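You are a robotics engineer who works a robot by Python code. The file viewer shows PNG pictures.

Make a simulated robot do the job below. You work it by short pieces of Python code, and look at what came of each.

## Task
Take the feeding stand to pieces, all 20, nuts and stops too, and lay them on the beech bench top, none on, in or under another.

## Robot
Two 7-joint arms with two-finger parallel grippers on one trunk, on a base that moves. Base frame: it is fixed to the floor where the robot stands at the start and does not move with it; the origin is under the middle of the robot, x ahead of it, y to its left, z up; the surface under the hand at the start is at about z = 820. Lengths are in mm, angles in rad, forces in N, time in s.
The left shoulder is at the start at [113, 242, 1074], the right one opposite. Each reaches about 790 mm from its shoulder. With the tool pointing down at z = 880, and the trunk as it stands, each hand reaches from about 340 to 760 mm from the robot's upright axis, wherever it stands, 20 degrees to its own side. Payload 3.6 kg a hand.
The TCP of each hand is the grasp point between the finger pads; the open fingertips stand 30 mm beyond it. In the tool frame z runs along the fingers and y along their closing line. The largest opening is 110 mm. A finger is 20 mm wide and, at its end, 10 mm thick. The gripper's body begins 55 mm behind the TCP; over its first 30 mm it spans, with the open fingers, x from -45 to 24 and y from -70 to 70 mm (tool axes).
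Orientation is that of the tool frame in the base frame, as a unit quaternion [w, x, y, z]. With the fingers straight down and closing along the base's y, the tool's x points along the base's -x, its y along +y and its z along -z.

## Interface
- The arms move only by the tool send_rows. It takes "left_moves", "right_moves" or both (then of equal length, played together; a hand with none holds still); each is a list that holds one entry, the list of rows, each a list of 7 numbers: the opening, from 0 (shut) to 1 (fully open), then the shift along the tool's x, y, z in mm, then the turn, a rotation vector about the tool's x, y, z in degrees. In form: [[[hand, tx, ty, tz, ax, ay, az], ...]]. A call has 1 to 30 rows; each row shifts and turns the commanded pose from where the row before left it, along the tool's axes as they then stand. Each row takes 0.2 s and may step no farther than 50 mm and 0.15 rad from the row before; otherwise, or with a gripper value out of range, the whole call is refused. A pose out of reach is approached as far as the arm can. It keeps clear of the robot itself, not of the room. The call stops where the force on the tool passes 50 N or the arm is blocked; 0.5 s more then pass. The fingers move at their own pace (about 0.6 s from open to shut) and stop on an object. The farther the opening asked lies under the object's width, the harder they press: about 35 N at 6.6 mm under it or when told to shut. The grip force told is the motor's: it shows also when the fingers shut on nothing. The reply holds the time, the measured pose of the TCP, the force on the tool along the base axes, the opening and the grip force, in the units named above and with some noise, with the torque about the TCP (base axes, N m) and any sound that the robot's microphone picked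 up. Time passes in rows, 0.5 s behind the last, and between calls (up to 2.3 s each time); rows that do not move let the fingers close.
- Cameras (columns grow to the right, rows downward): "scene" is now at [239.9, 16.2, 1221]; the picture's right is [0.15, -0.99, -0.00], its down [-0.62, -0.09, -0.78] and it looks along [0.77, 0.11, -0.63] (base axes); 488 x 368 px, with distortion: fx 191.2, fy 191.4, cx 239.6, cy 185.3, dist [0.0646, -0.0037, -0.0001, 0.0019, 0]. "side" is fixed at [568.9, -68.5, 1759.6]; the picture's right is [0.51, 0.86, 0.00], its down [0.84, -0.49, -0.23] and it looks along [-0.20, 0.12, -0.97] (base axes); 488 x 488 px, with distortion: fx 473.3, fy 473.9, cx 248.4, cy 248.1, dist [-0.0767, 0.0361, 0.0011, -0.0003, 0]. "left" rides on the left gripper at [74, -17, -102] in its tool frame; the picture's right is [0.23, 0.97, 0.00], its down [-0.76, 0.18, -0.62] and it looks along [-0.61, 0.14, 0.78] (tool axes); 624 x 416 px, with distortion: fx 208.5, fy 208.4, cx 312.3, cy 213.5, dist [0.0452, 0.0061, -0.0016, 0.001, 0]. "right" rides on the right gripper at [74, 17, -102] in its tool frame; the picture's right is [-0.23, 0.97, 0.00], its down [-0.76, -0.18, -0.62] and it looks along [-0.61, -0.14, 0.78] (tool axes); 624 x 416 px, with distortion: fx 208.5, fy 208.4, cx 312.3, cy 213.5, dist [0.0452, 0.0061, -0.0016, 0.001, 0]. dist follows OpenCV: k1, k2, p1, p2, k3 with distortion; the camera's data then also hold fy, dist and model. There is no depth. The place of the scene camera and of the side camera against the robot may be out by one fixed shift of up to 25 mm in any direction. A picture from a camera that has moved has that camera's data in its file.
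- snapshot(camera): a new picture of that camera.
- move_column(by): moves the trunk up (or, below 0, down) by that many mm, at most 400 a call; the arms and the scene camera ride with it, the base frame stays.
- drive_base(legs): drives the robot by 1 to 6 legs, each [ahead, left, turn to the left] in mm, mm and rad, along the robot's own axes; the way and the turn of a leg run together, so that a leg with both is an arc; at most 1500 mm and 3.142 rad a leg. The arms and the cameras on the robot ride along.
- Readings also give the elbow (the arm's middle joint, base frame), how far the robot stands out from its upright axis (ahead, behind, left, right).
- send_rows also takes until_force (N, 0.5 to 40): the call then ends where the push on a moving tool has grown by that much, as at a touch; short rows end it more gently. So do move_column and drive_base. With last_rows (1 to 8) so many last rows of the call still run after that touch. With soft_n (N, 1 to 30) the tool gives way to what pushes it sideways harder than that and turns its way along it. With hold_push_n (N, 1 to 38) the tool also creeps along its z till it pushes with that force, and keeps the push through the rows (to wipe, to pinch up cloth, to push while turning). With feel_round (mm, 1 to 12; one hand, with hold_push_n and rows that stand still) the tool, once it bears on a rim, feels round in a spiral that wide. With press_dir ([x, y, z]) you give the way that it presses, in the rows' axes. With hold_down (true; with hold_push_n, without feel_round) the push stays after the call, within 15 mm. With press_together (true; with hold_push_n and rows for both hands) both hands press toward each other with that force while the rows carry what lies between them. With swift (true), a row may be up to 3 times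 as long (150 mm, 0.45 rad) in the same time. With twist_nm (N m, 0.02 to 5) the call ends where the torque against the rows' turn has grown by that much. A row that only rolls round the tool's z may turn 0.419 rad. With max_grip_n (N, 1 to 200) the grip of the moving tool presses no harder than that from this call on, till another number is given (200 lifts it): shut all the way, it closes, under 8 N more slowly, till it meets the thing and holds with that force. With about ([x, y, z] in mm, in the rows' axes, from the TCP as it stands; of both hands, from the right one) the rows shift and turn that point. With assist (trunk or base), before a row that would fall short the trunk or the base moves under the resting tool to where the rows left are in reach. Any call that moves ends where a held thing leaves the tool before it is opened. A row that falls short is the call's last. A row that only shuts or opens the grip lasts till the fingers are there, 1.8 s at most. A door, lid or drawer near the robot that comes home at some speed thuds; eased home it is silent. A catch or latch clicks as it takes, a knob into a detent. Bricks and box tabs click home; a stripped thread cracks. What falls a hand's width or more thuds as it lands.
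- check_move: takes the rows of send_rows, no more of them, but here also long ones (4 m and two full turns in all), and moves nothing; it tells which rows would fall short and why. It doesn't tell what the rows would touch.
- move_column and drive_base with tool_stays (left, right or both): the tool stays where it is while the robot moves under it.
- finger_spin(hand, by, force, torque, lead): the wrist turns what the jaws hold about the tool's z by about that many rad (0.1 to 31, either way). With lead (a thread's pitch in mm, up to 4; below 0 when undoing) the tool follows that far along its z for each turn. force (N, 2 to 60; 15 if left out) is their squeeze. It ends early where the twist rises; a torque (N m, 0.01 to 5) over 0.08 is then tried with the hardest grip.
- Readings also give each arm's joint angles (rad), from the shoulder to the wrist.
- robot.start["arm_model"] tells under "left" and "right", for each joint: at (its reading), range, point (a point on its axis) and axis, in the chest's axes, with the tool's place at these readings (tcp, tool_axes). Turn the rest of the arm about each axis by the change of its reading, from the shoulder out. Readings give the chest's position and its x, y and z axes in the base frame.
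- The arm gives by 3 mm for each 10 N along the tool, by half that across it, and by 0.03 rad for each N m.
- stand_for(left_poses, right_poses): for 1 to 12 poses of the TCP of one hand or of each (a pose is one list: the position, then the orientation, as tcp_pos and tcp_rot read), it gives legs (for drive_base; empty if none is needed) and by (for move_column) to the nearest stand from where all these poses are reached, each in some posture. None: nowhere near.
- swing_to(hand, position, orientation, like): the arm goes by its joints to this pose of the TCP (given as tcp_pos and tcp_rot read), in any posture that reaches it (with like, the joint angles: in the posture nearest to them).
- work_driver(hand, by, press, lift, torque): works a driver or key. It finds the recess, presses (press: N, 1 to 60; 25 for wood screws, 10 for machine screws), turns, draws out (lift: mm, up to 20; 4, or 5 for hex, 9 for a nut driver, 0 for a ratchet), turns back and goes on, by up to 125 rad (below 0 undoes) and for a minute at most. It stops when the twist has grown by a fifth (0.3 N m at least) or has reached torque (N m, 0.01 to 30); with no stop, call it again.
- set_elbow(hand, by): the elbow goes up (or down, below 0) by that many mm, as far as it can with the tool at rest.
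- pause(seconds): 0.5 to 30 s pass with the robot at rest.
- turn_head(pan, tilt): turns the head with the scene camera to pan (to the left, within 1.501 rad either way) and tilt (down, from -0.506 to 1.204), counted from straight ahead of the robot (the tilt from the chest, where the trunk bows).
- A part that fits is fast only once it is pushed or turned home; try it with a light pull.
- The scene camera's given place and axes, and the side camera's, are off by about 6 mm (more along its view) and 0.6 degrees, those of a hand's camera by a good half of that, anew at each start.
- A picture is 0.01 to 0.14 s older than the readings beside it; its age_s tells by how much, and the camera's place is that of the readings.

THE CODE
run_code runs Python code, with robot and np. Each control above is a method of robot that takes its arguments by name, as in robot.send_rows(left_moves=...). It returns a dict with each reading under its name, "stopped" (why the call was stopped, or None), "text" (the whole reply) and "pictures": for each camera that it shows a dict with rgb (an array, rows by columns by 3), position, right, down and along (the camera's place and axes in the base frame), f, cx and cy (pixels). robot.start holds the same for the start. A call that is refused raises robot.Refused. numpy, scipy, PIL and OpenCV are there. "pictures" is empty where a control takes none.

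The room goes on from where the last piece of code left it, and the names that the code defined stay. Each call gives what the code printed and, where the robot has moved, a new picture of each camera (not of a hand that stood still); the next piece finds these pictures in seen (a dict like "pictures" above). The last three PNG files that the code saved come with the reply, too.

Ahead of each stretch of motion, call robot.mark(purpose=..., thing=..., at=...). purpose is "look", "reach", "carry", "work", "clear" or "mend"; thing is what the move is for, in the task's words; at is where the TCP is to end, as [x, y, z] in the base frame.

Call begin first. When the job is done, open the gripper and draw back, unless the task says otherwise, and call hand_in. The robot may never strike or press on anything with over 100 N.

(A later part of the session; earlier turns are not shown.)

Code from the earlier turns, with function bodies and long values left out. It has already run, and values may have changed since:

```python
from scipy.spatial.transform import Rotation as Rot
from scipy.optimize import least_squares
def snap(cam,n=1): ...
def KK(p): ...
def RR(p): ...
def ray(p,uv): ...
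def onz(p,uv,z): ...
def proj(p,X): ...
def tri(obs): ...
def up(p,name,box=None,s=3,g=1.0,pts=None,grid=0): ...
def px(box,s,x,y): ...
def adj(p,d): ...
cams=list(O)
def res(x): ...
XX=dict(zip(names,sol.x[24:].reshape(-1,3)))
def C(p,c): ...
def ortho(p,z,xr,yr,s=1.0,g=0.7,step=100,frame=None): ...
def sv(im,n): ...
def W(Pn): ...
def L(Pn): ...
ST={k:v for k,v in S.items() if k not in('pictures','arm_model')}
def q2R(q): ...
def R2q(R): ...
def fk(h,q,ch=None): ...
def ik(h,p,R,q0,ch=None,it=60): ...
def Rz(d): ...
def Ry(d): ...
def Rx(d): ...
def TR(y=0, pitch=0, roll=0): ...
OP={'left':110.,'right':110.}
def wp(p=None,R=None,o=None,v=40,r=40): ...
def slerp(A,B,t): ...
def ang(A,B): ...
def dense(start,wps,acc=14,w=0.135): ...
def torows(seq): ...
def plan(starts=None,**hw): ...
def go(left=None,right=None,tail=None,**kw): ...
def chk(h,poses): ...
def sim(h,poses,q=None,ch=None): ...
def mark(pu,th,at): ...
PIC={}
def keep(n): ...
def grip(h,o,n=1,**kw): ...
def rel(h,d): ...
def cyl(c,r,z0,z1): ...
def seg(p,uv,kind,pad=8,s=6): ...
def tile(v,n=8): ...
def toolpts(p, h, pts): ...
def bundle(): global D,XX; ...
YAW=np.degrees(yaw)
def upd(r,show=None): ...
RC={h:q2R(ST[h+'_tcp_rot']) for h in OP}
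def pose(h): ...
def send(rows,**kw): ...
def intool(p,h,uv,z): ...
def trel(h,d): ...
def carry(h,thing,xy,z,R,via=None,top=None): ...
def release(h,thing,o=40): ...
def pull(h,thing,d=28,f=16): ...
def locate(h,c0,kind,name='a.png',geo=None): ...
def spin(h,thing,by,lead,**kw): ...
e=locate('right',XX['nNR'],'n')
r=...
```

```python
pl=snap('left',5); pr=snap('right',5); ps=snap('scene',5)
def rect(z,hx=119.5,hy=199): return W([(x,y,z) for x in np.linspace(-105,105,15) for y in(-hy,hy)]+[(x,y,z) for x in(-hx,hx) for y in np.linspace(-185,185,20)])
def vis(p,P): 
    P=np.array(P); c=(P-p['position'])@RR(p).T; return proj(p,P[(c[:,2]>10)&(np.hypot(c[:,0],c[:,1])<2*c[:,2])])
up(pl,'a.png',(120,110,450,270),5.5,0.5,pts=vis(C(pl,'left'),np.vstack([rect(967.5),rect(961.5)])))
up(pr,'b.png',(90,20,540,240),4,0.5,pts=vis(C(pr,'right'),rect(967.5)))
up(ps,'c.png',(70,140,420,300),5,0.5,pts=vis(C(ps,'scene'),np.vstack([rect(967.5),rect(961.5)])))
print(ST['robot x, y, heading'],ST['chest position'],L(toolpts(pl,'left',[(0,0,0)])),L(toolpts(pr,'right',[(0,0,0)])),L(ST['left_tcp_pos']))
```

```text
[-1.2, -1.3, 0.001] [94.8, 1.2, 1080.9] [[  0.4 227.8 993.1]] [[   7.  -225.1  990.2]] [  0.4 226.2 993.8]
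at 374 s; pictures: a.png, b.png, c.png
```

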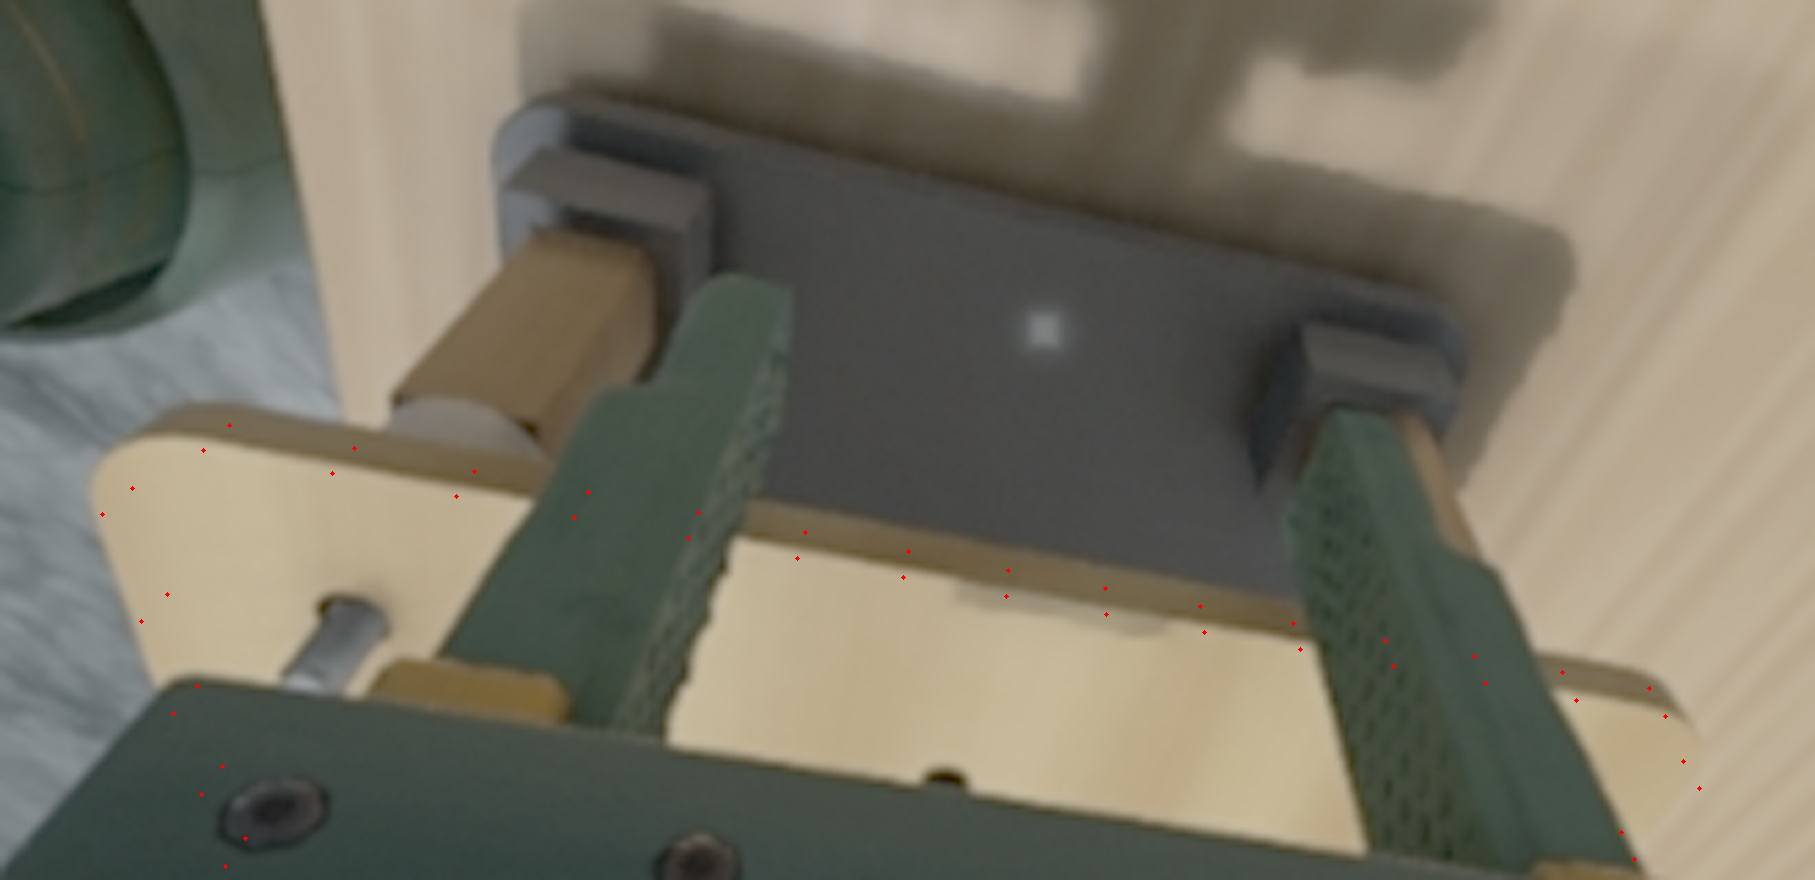

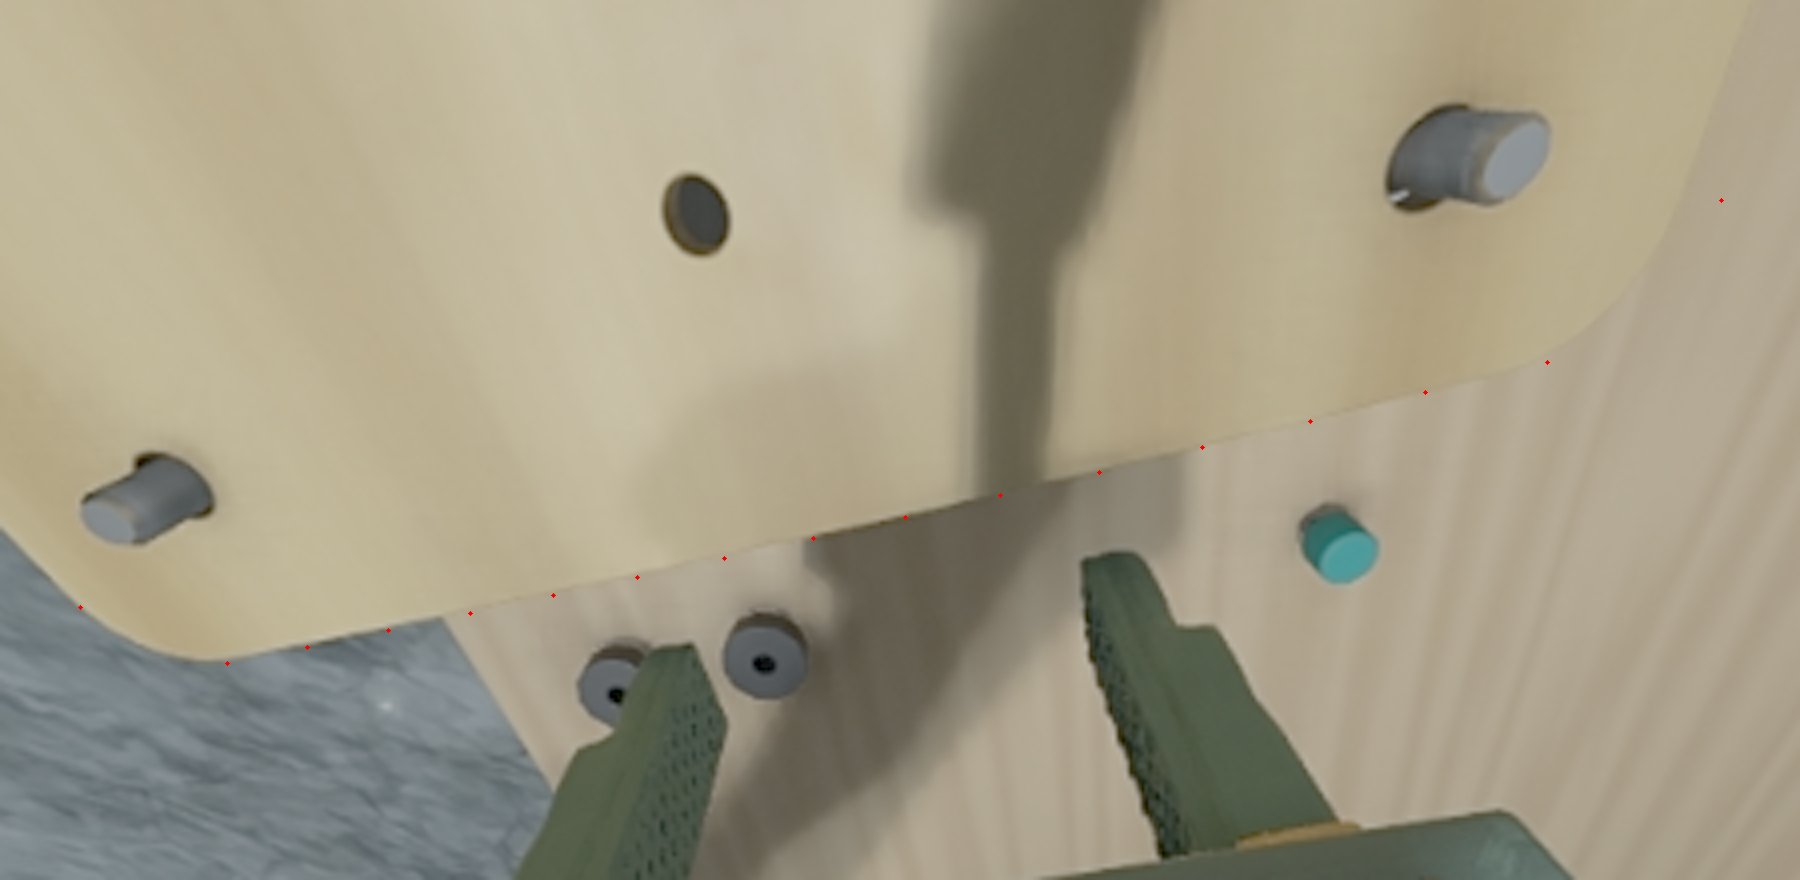

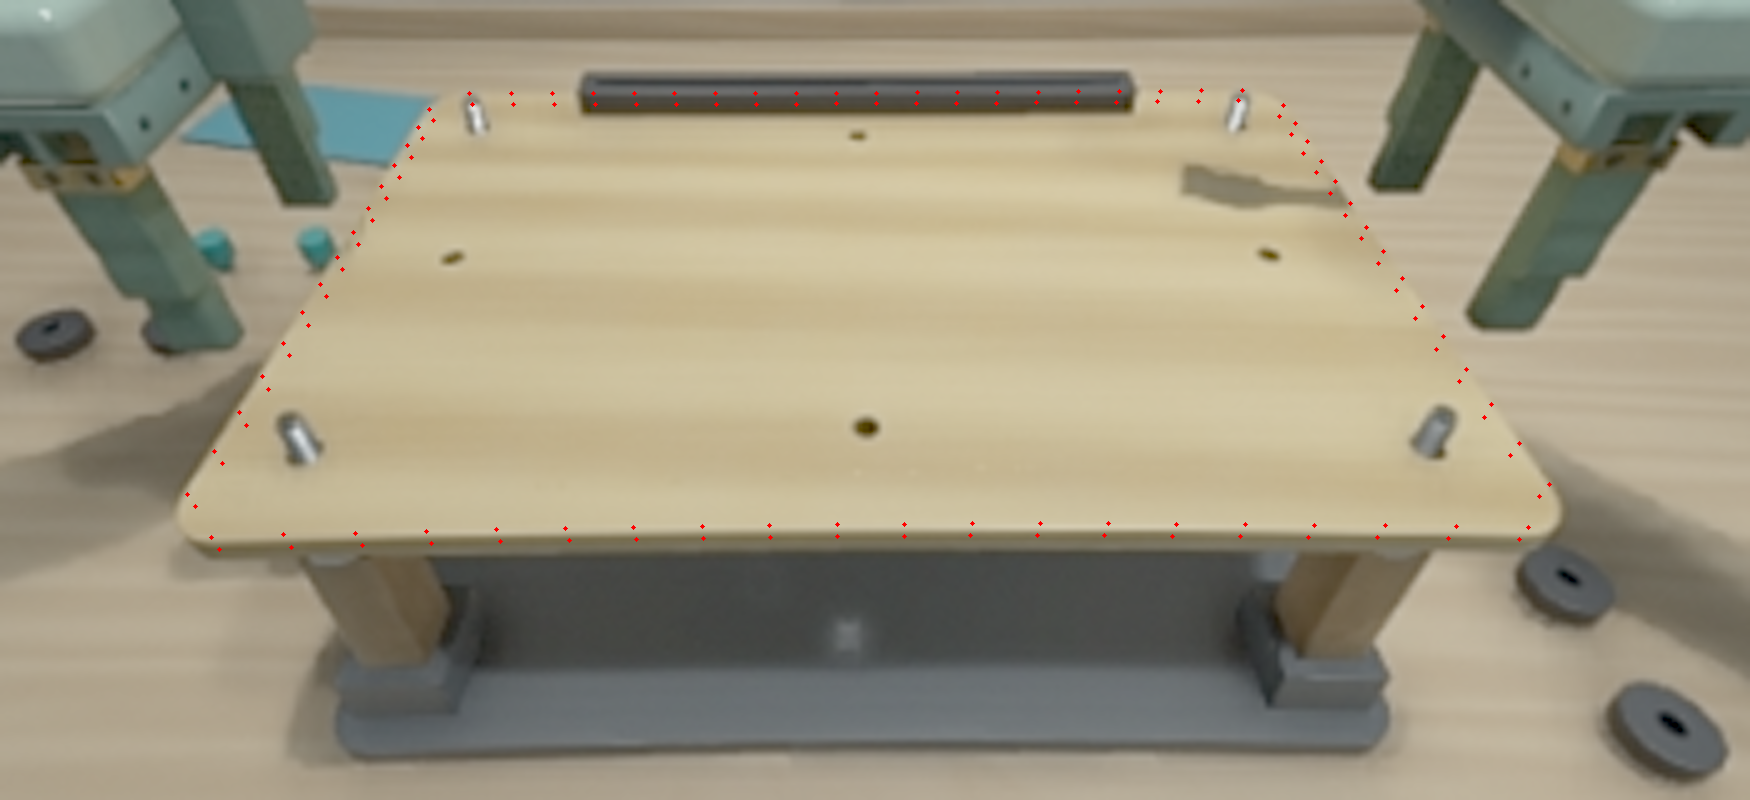

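```python
mark('reach','top board',W([6,-208,989]))
r=go(left=[wp(W([6,213.5,989]),TR(270),v=8)],right=[wp(W([6,-210.5,989.5]),TR(-90),v=8)])
def mid(): return [float(x) for x in pose('right')[1].T@((pose('left')[0]-pose('right')[0])/2)]
print(mid())
mark('work','top board',W([6,-208,989]))
r=send({h:[[OP[h]/110,0,0,0,0,0,0]]*5 for h in OP},hold_push_n=16,press_together=True,about=mid())
```

```text
left t 375.1 L [  5.2 215.3 989.6] ypr [-90.1  -0.    0. ] F [0.0, -0.2, -0.1] T [-0.02, 0.01, -0.01] open 69.8 grip 0.1 q [1.91, 0.98, -1.33, 1.96, -2.27, 2.32, 1.88]
right t 375.1 L [   6.3 -209.9  988.1] ypr [-90.1   0.2   0.1] F [-0.2, -0.1, 0.4] T [-0.01, -0.01, 0.03] open 69.6 grip 0.0 q [2.15, 0.56, -1.7, 1.6, -1.94, 1.96, -1.35]
[212.62435048144226, -0.6634066103070538, -0.9126741007547764]
left t 376.3 L [  6.7 212.4 988.8] ypr [-89.9  -0.6   0.1] F [-2.3, 14.7, 0.4] T [0.29, 0.05, -0.03] open 69.8 grip 0.0 q [1.92, 0.96, -1.34, 1.95, -2.28, 2.33, 1.89]
right t 376.3 L [   6.8 -207.9  989.8] ypr [-90.    0.9   0. ] F [2.7, -15.7, -0.3] T [-0.35, -0.03, 0.18] open 69.6 grip 0.0 q [2.16, 0.55, -1.71, 1.6, -1.95, 1.97, -1.35]
at 376 s; pictures: scene, right, left, side
```

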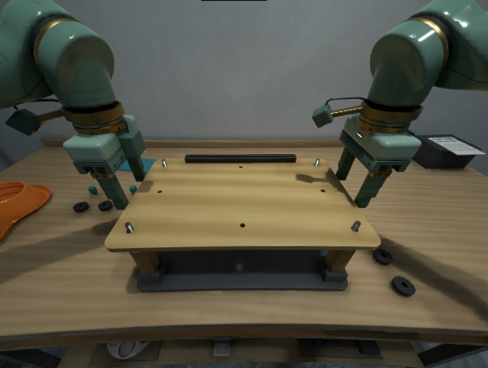

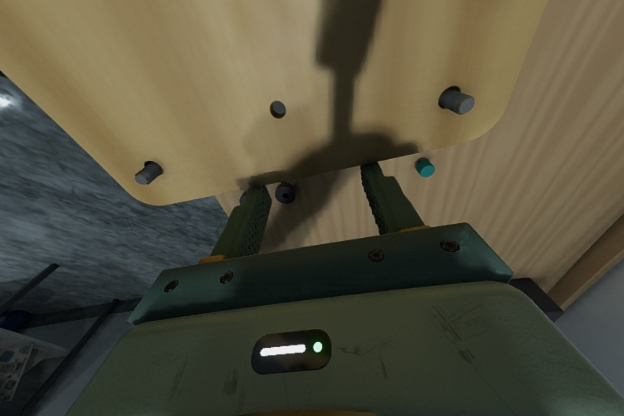

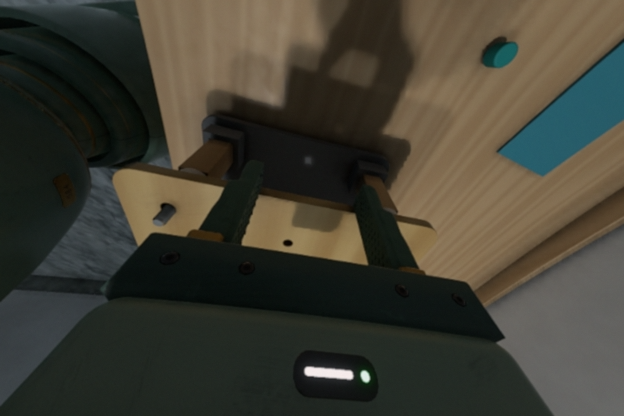

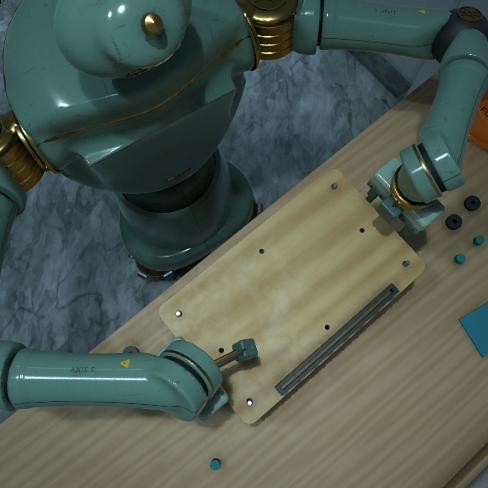

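```python
def both(ds,**kw):
    R=TR(270); z=np.zeros(3)
    rows,_=plan(starts={h:(z,R,OP[h]) for h in OP},**{h:[wp(Rz(YAW)@np.array(d,float),v=v,r=r_) for d,v,r_ in ds] for h in OP})
    for h in RC: RC[h]=R
    if kw.pop('check',0): return print(robot.check_move(left_moves=[rows['left']],right_moves=[rows['right']])['text'])
    return send(rows,**kw)
mark('carry','top board',rel('right',[0,0,50]))
r=both([([0,0,24],4,3),([0,0,50],10,3)],hold_push_n=18,press_together=True,about=mid())
```

```text
left t 378.7 L [   7.5  212.  1035.6] ypr [-90.1  -0.8  -0.1] F [-2.8, 16.2, -2.6] T [0.36, 0.0, 0.0] open 69.8 grip 0.0 q [2.06, 0.93, -1.37, 1.88, -2.26, 2.44, 1.8]
right t 378.7 L [   6.9 -208.3 1037.8] ypr [-90.    1.1   0.1] F [2.0, -17.1, -3.0] T [-0.38, -0.06, 0.16] open 69.6 grip 0.3 q [2.26, 0.52, -1.71, 1.53, -1.91, 2.06, -1.43]
at 379 s; pictures: scene, right, left, side
```

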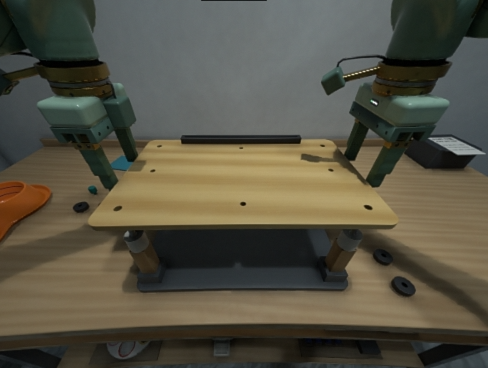

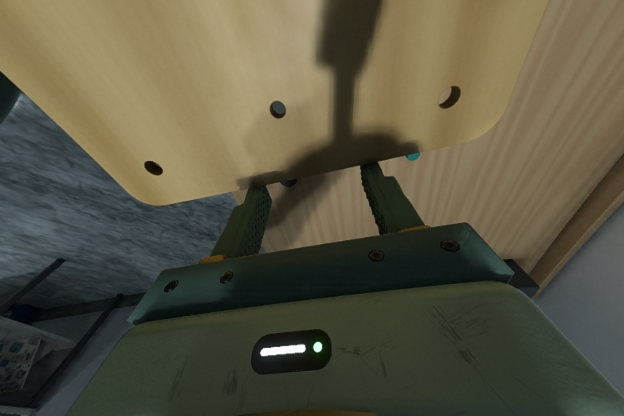

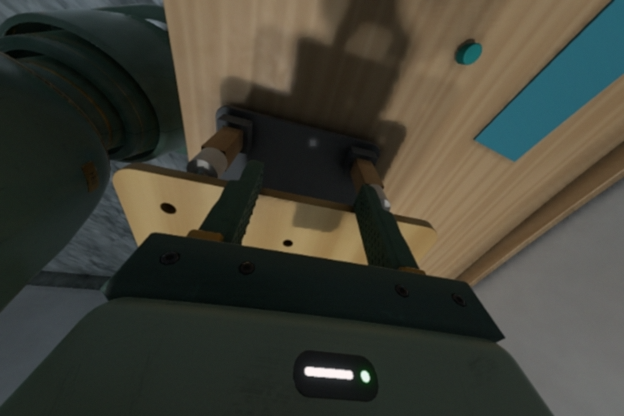

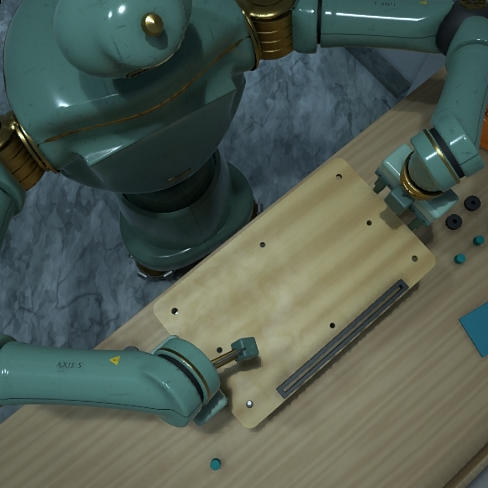

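```python
keep('deck1')
dd=290
both([([34,-(542-dd),0],30,50),([34,-(542-dd),-190],20,3)],check=1)
for h in OP:
    q=sim(h,[(rel(h,[34,-(542-dd),0]),TR(270)),(rel(h,[34,-(542-dd),-187]),TR(270))])
    print(L(fk(h,q)[2])-[0,dd,0])
```

```text
every row is in reach
[  41.5  -40.  1035.6] [2.02, 0.15, -1.36, 1.26, -2.34, 2.36, 2.0] err 0.000 0.000 elbow [ -56.9  219.1 1141.9] wrist [  41.4  -39.9 1225.6]
[ 41.5 -40.  848.6] [1.62, 0.19, -1.38, 1.39, -2.5, 2.06, 2.2] err 0.000 0.000 elbow [ -54.7  232.1 1015.4] wrist [  41.4  -39.9 1038.6]
[[-372.8 -105.7 1075.9]
 [-361.6  -38.7 1075.9]
 [-270.   -35.8 1056.5]
 [ -54.7  -57.9 1015.4]
 [  -5.1 -140.8 1018.2]
 [  41.4 -329.9 1038.6]
 [  41.5 -330.   983.5]]
[  40.9 -460.3 1037.8] [2.31, 0.72, -1.98, 0.98, -1.95, 2.1, -2.24] err 0.000 0.000 elbow [-244.4 -445.9 1180.9] wrist [  40.9 -460.3 1227.7]
[  40.9 -460.3  850.8] [1.92, 0.82, -1.86, 1.14, -1.92, 1.67, -1.94] err 0.000 0.000 elbow [-244.6 -469.4 1087.7] wrist [  40.9 -460.3 1040.7]
[[-429.8 -448.4 1075.9]
 [-441.  -515.5 1075.9]
 [-389.2 -593.4 1081.4]
 [-244.6 -759.4 1087.7]
 [-150.1 -775.9 1075.6]
 [  40.9 -750.3 1040.7]
 [  40.9 -750.3  985.7]]
at 379 s; pictures: scene, side
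```

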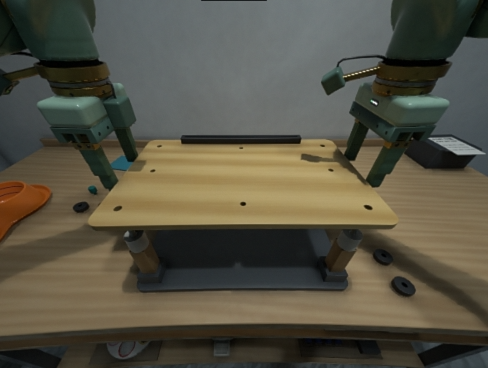

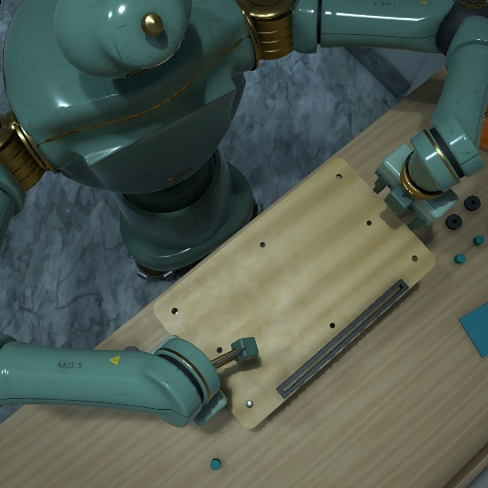

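```python
mark('carry','top board',W([41,-750,851]))
d=Rz(YAW)@np.array([0,-dd,0.])
r=upd(robot.drive_base(legs=[[float(d[0]),float(d[1]),0.0]]),['left','right']); print(ST['robot x, y, heading'])
```

```text
left t 380.8 L [   6.3  -76.7 1035.4] ypr [-90.   -0.7  -0. ] F [-2.2, 18.4, -3.3] T [0.33, 0.08, 0.01] open 69.8 grip 0.0 q [2.06, 0.93, -1.37, 1.88, -2.26, 2.44, 1.8]
right t 380.8 L [   5.9 -496.  1036.2] ypr [-89.9   0.9   0.2] F [3.1, -17.2, -3.3] T [-0.44, -0.08, 0.12] open 69.6 grip 0.5 q [2.26, 0.52, -1.71, 1.53, -1.91, 2.06, -1.43]
[46.3, -285.9, 0.005]
at 381 s; pictures: scene, right, left, side
```

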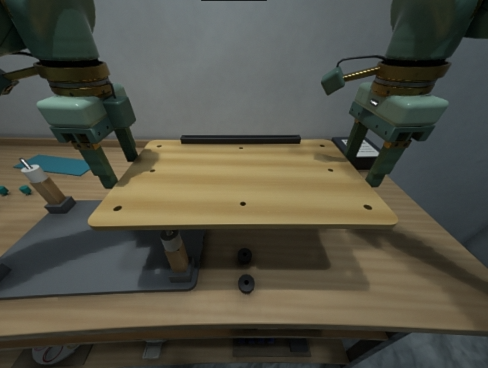

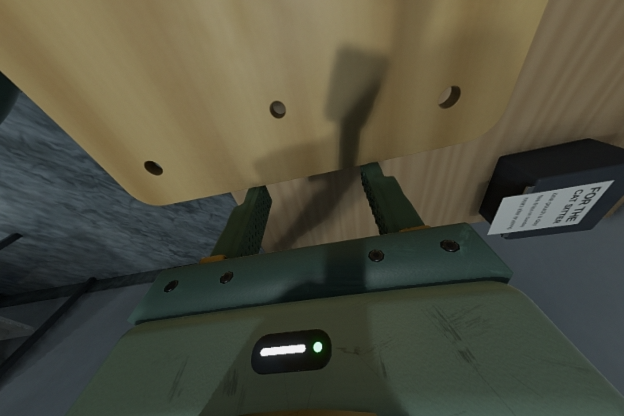

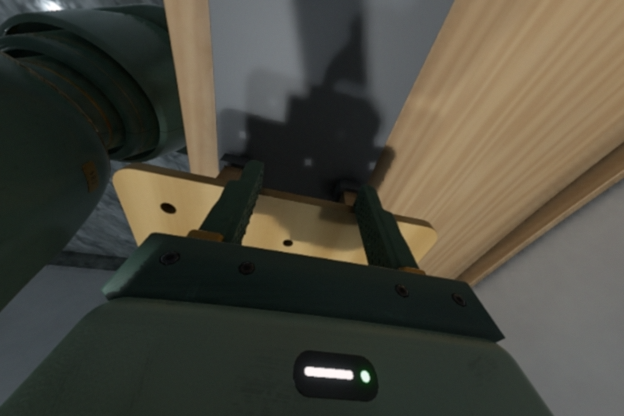

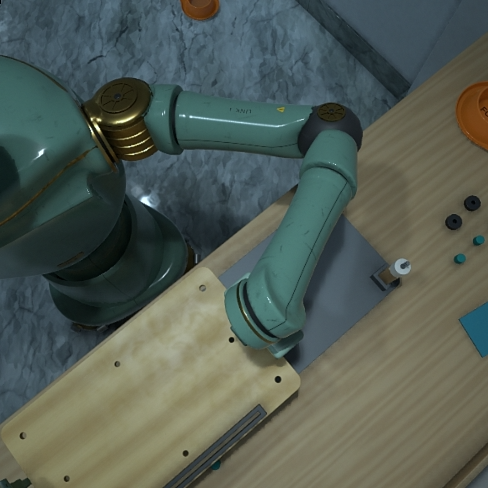

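```python
keep('deck2')
r=both([([35,-252,0],28,55),([35,-252,-170],22,3)],hold_push_n=18,press_together=True,about=mid())
print(L(ST['left_elbow']))
```

```text
left t 384.6 L [  39.9 -369.5  932.3] ypr [-90.2  -0.   -0.2] F [0.0, 0.1, 3.9] T [0.01, 0.17, 0.02] open 69.8 grip 0.2 q [1.82, 0.06, -1.39, 1.23, -2.39, 2.15, 2.15]
right t 384.6 L [  39.9 -709.   931. ] ypr [-90.    0.1  -0.2] F [-0.7, -0.3, -0.2] T [0.0, -0.01, -0.01] open 69.6 grip 0.1 q [2.09, 0.79, -1.88, 1.24, -1.94, 1.84, -1.9]
  stopped: stopped in row 16 (left hand): the force on the tool passed its limit at 61 N (the readings are from after the stop); the commanded pose is now the measured one ['stops so far: 1, the hardest at 61 N']
[ -56.6  -97.3 1078.2]
at 385 s; hardest force stop 61 N; pictures: scene, right, left, side
```

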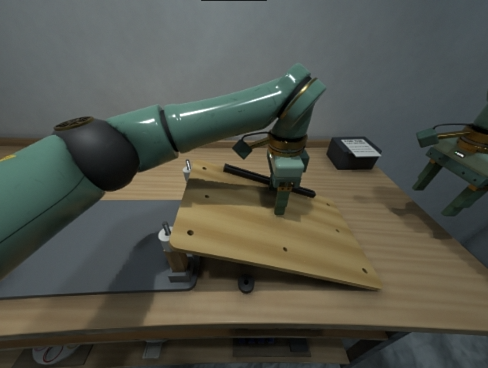

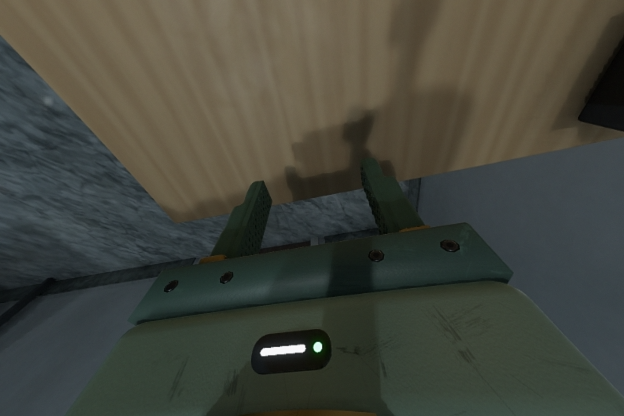

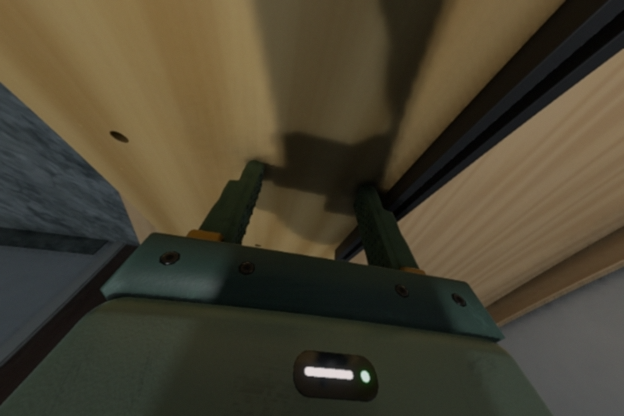

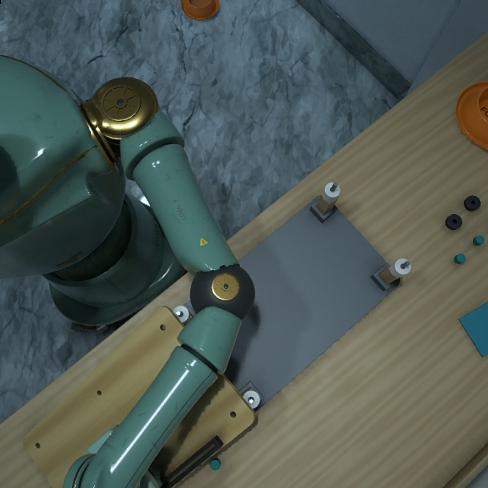

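```python
print(r['text'])
keep('fall')
A2={c:snap(c,5) for c in cams}
up(A2['scene'],'a.png',(140,140,400,310),7,0.6); up(A2['side'],'b.png',(0,290,290,488),6,0.7); up(A2['left'],'c.png',(0,0,624,330),3,0.55)
```

```text
time_s: 384.6
left_tcp_pos: [611.7, -303.7, 932.3]
left_tcp_rot: [-0.001, 0.648, 0.762, -0.001]
left_contact_force: [0.0, 0.1, 3.9]
left_wrist_torque: [0.01, 0.17, 0.02]
left_opening: 69.8
left_grip_force: 0.2
left_joint angles: [1.819, 0.061, -1.391, 1.232, -2.391, 2.155, 2.147]
left_elbow: [471.9, -51.0, 1078.2]
right_tcp_pos: [667.5, -638.6, 931.0]
right_tcp_rot: [0.0, 0.646, 0.763, -0.002]
right_contact_force: [-0.7, -0.3, -0.2]
right_wrist_torque: [0.0, -0.01, -0.01]
right_opening: 69.6
right_grip_force: 0.1
right_joint angles: [2.094, 0.792, -1.878, 1.244, -1.941, 1.838, -1.899]
right_elbow: [392.3, -730.2, 1130.9]
left joints allow a turn about the tool's z of: [5.236, -1.047]
right joints allow a turn about the tool's z of: [5.236, -1.047]
trunk travel left (down, up): [-195.0, 568.0]
robot x, y, heading: [46.2, -285.5, 0.005]
stands out: [680.0, 295.0, 303.0, 514.0]
chest position: [139.4, -286.1, 1082.4]
chest axes: [[0.9662, 0.0, -0.2578], [0.0, 1.0, 0.0002], [0.2578, -0.0002, 0.9662]]
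head pan, tilt: [0.148, 0.681]
stops so far: 1, the hardest at 61 N
stopped in row 16 (left hand): the force on the tool passed its limit at 61 N (the readings are from after the stop); the commanded pose is now the measured one
at 385 s; pictures: a.png, b.png, c.png
```

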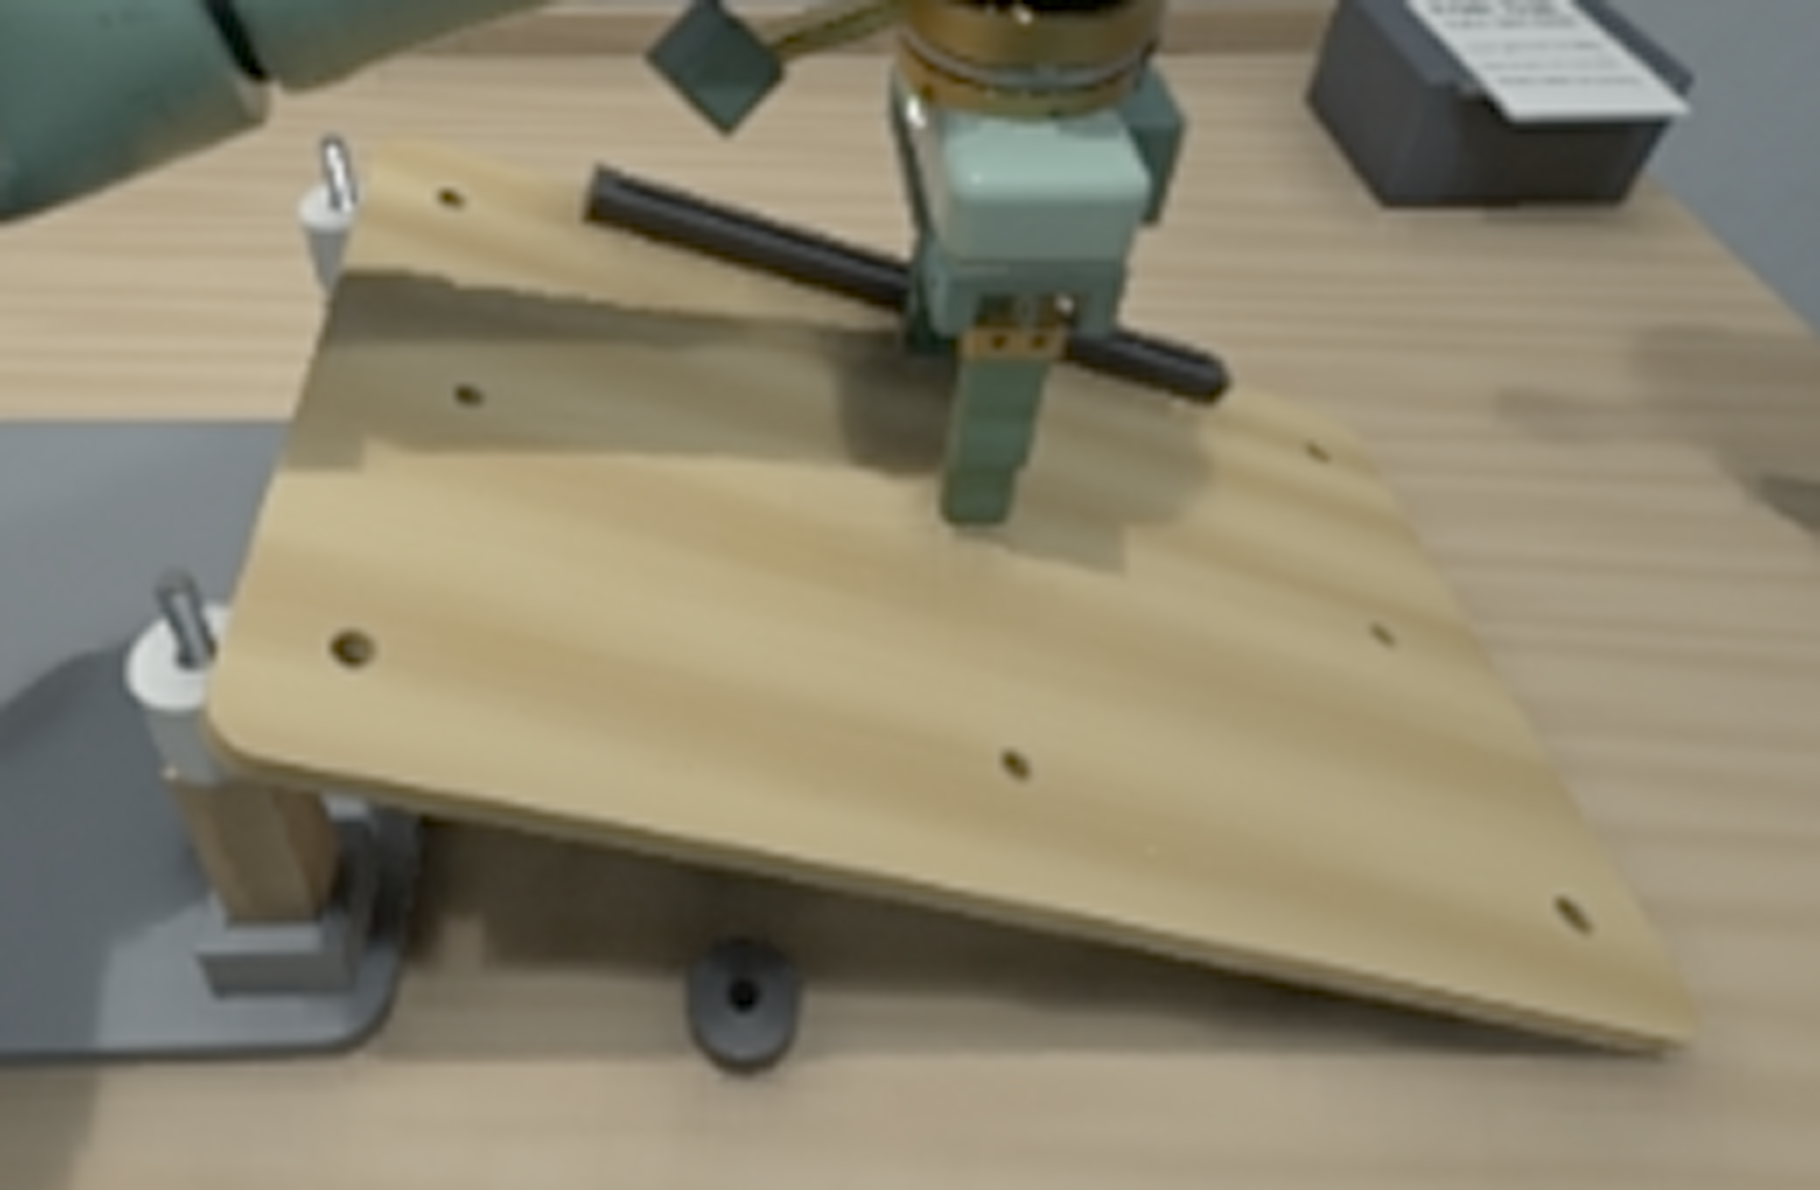

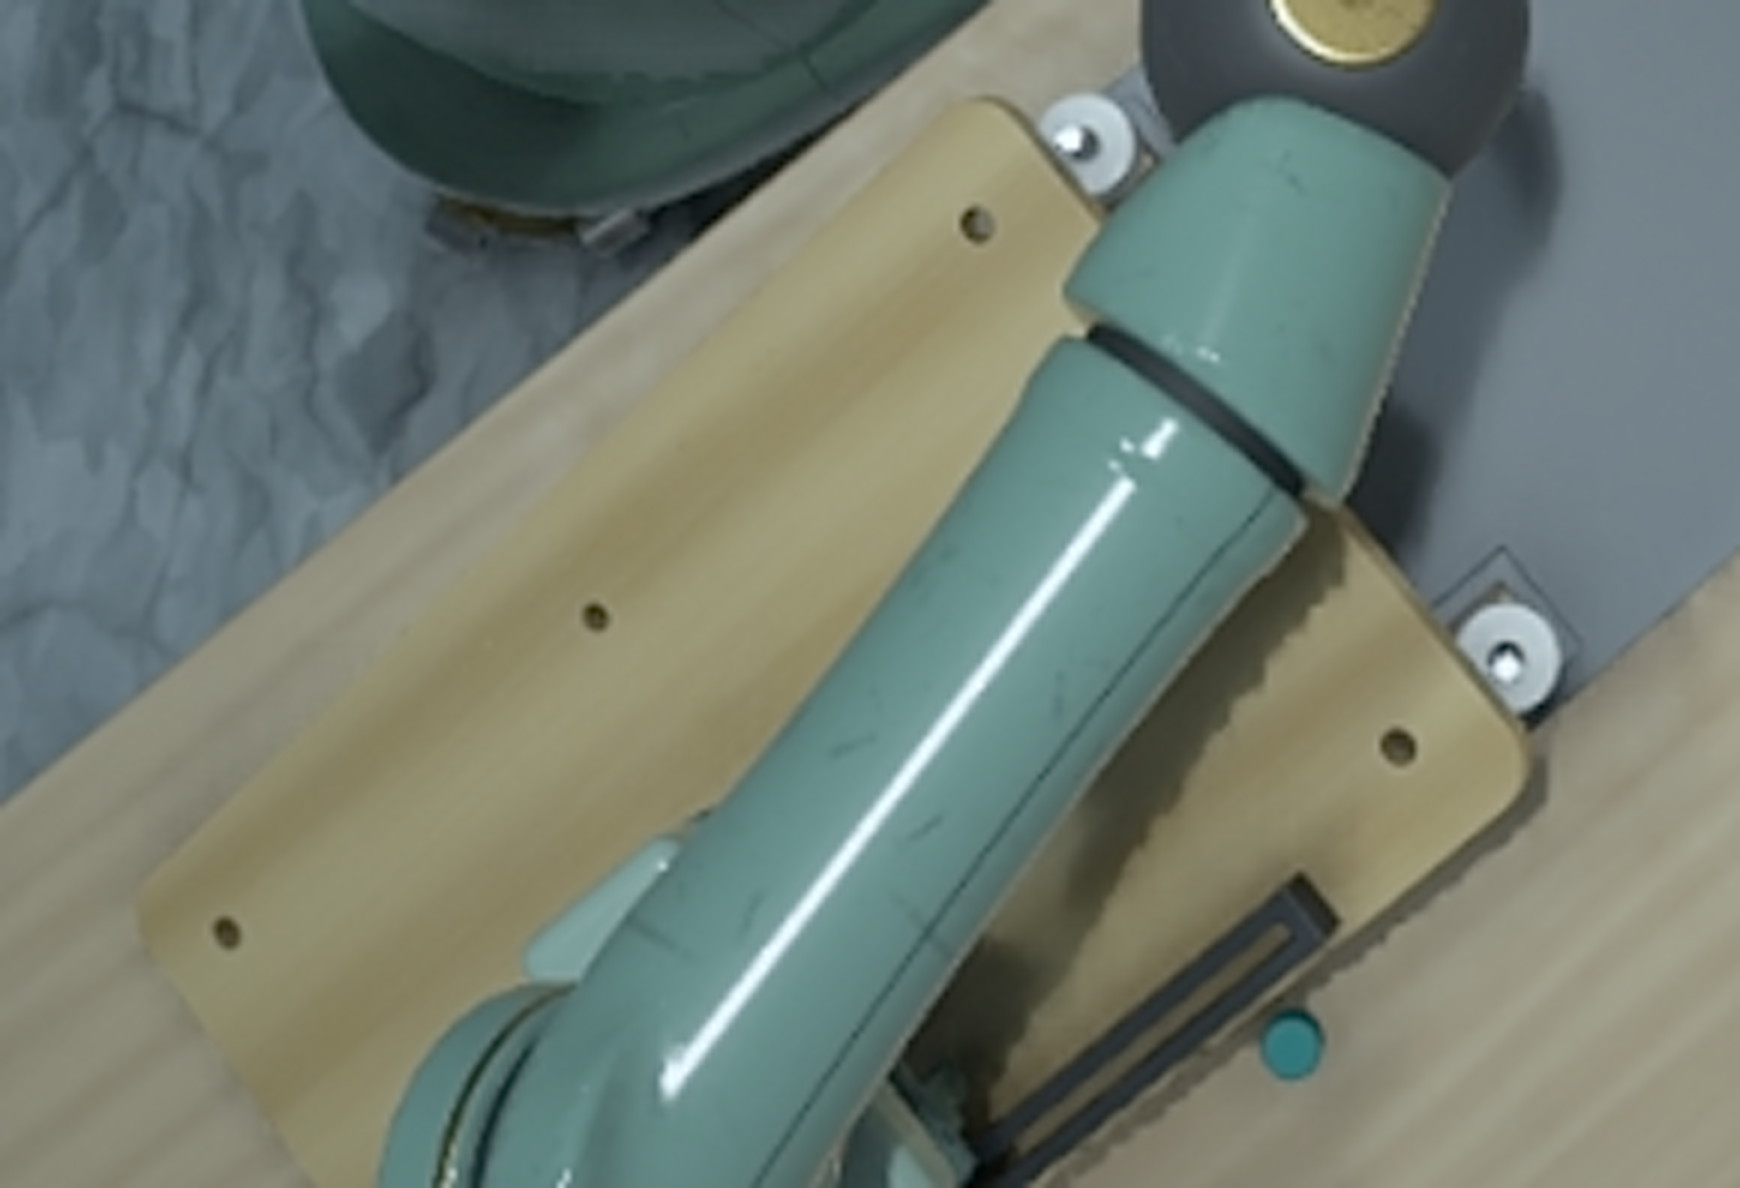

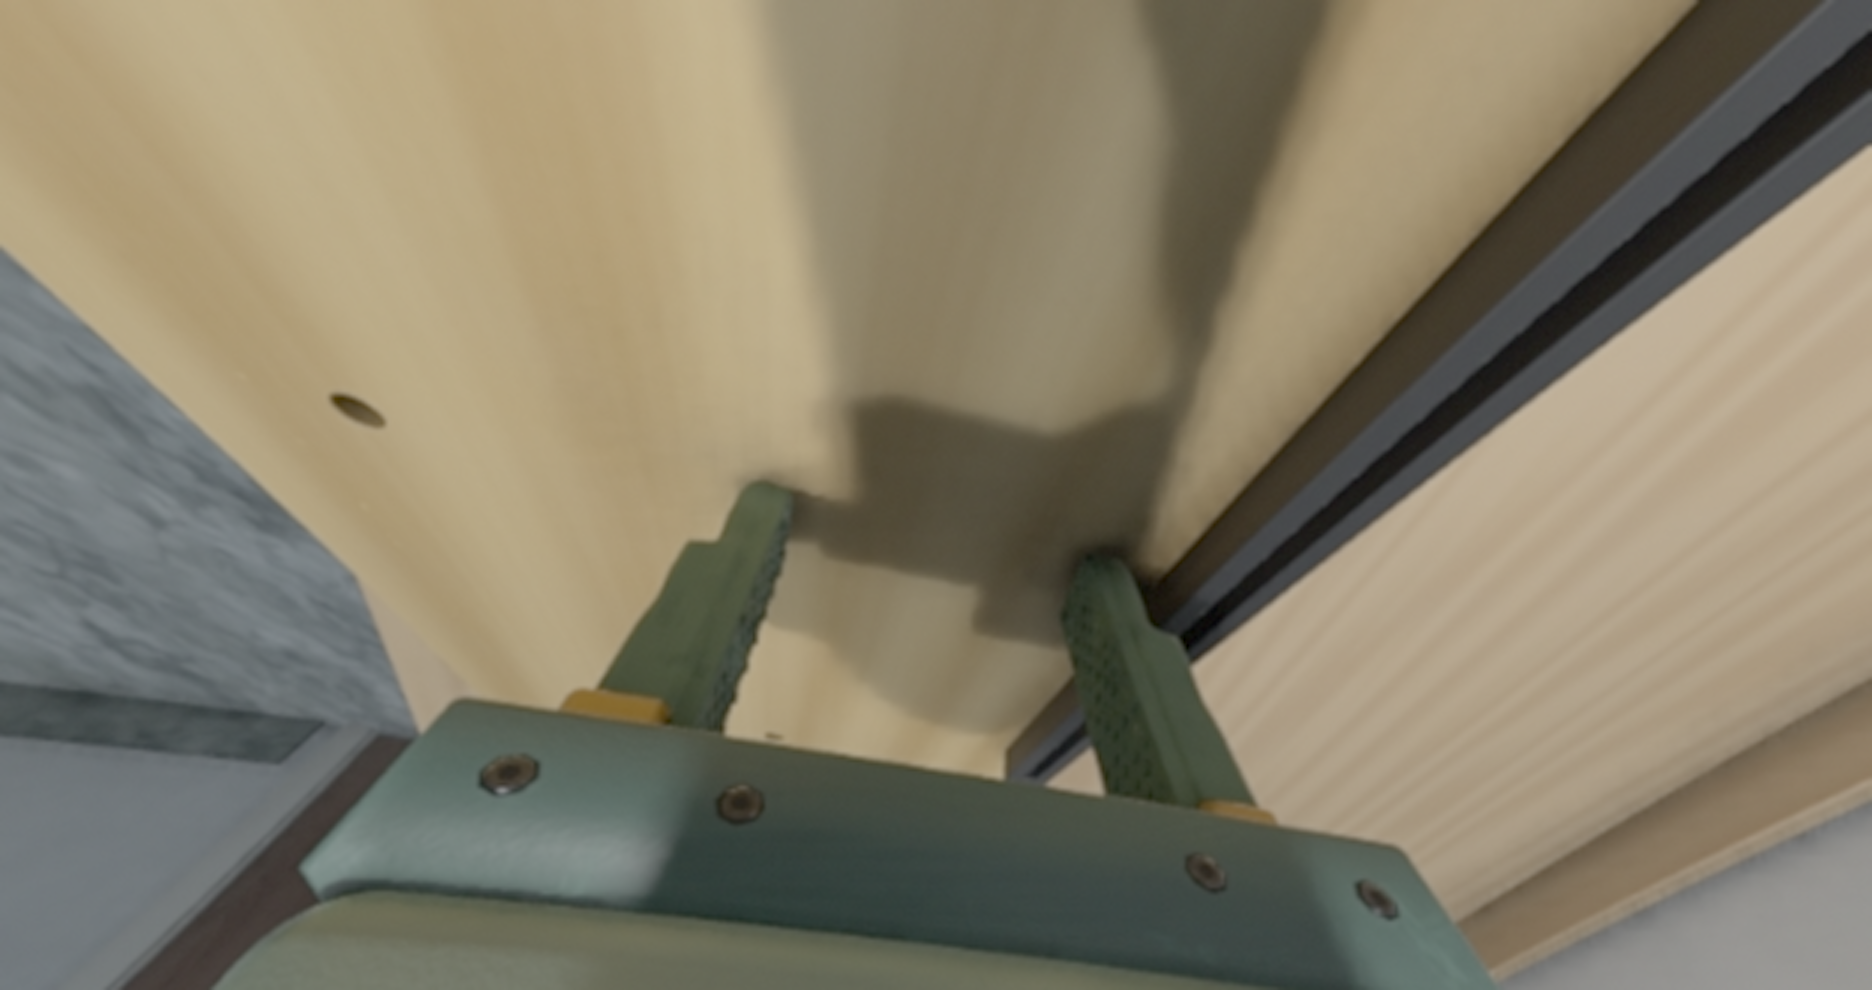

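```python
H=dict(NL=(-89.7,172),FL=(89.7,172),NR=(-89.7,-172),FR=(89.7,-172),sL=(0,155.8),sR=(0,-155.8),sN=(-82.5,0),sF=(82.5,0))
ob=[('scene',(140,140),7,dict(NL=(352,649),FL=(451,197),sL=(469,395),sN=(1016,765),NR=(1573,915),sR=(1382,634),FR=(1318,452))),
('side',(0,290),6,dict(NL=(977,224),sN=(595,616),NR=(227,933),FL=(1398,746))),('left',(0,0),3,dict(sN=(357,410),sR=(773,736)))]
def dk(x,P): return W(np.array(P,float)@Rot.from_euler('ZXY',x[3:],degrees=True).as_matrix().T+x[:3])
def rs(x,ob): return np.concatenate([proj(C(A2[c],c),dk(x,[(*H[k],0)]))[0]-px(b,s,*uv) for c,b,s,o in ob for k,uv in o.items()])
for o in (ob[:1],ob[1:2],ob):
    so=least_squares(rs,[0,-365,897,0,21,0],args=(o,)); print(so.x,so.fun)
DX=so.x
print('studs',[L(onz(C(A2['side'],'side'),px((0,290),6,*uv),982)) for uv in [(1072,141),(1506,665)]],'stop',L(onz(C(A2['side'],'side'),px((0,290),6,1291,1046),842)))
rail=[(x,y,z) for x in(96.5,115.5) for y in(-126,126) for z in(0,14)]
up(A2['scene'],'a.png',(200,150,330,215),12,0.6,pts=proj(C(A2['scene'],'scene'),dk(DX,rail)))
rail2=[(x,y,z) for x,z in((96.5,0),(96.5,14),(115.5,14)) for y in range(-120,127,15)]
up(A2['left'],'b.png',(300,0,624,280),4,0.55,pts=vis(C(A2['left'],'left'),dk(DX,rail2)))
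p=PIC['sF0'][0]['left']; up(p,'c.png',(60,40,520,220),4,0.5,pts=vis(C(p,'left'),dk(np.array([0,0,967.5,0,0,0]),rail+rail2)))
```

```text
[  -0.9 -365.4  899.4    0.6   21.    -0.5] [-0.   0.   0.   0.  -0.1  0.   0.1 -0.  -0.1 -0.1  0.1  0.1  0.1  0.1]
[  -1.  -365.1  901.7    0.4   20.9    0. ] [ 0.  -0.1  0.   0.3 -0.  -0.1 -0.  -0. ]
[  -1.1 -365.6  899.3    0.5   20.9   -0.1] [ 0.  -0.3  0.1  0.2 -0.   0.   0.2 -0.1  0.3  0.1  0.3  0.3  0.3  0.4 -0.1  0.1  0.2  0.4  0.3 -0.1 -0.3 -0.2 -0.2 -0.4  0.9  0.4]
studs [array([ -89.6, -170.1,  982. ]), array([  88.9, -167.7,  982. ])] stop [ 141.7 -295.1  842. ]
at 385 s; pictures: a.png, b.png, c.png
```

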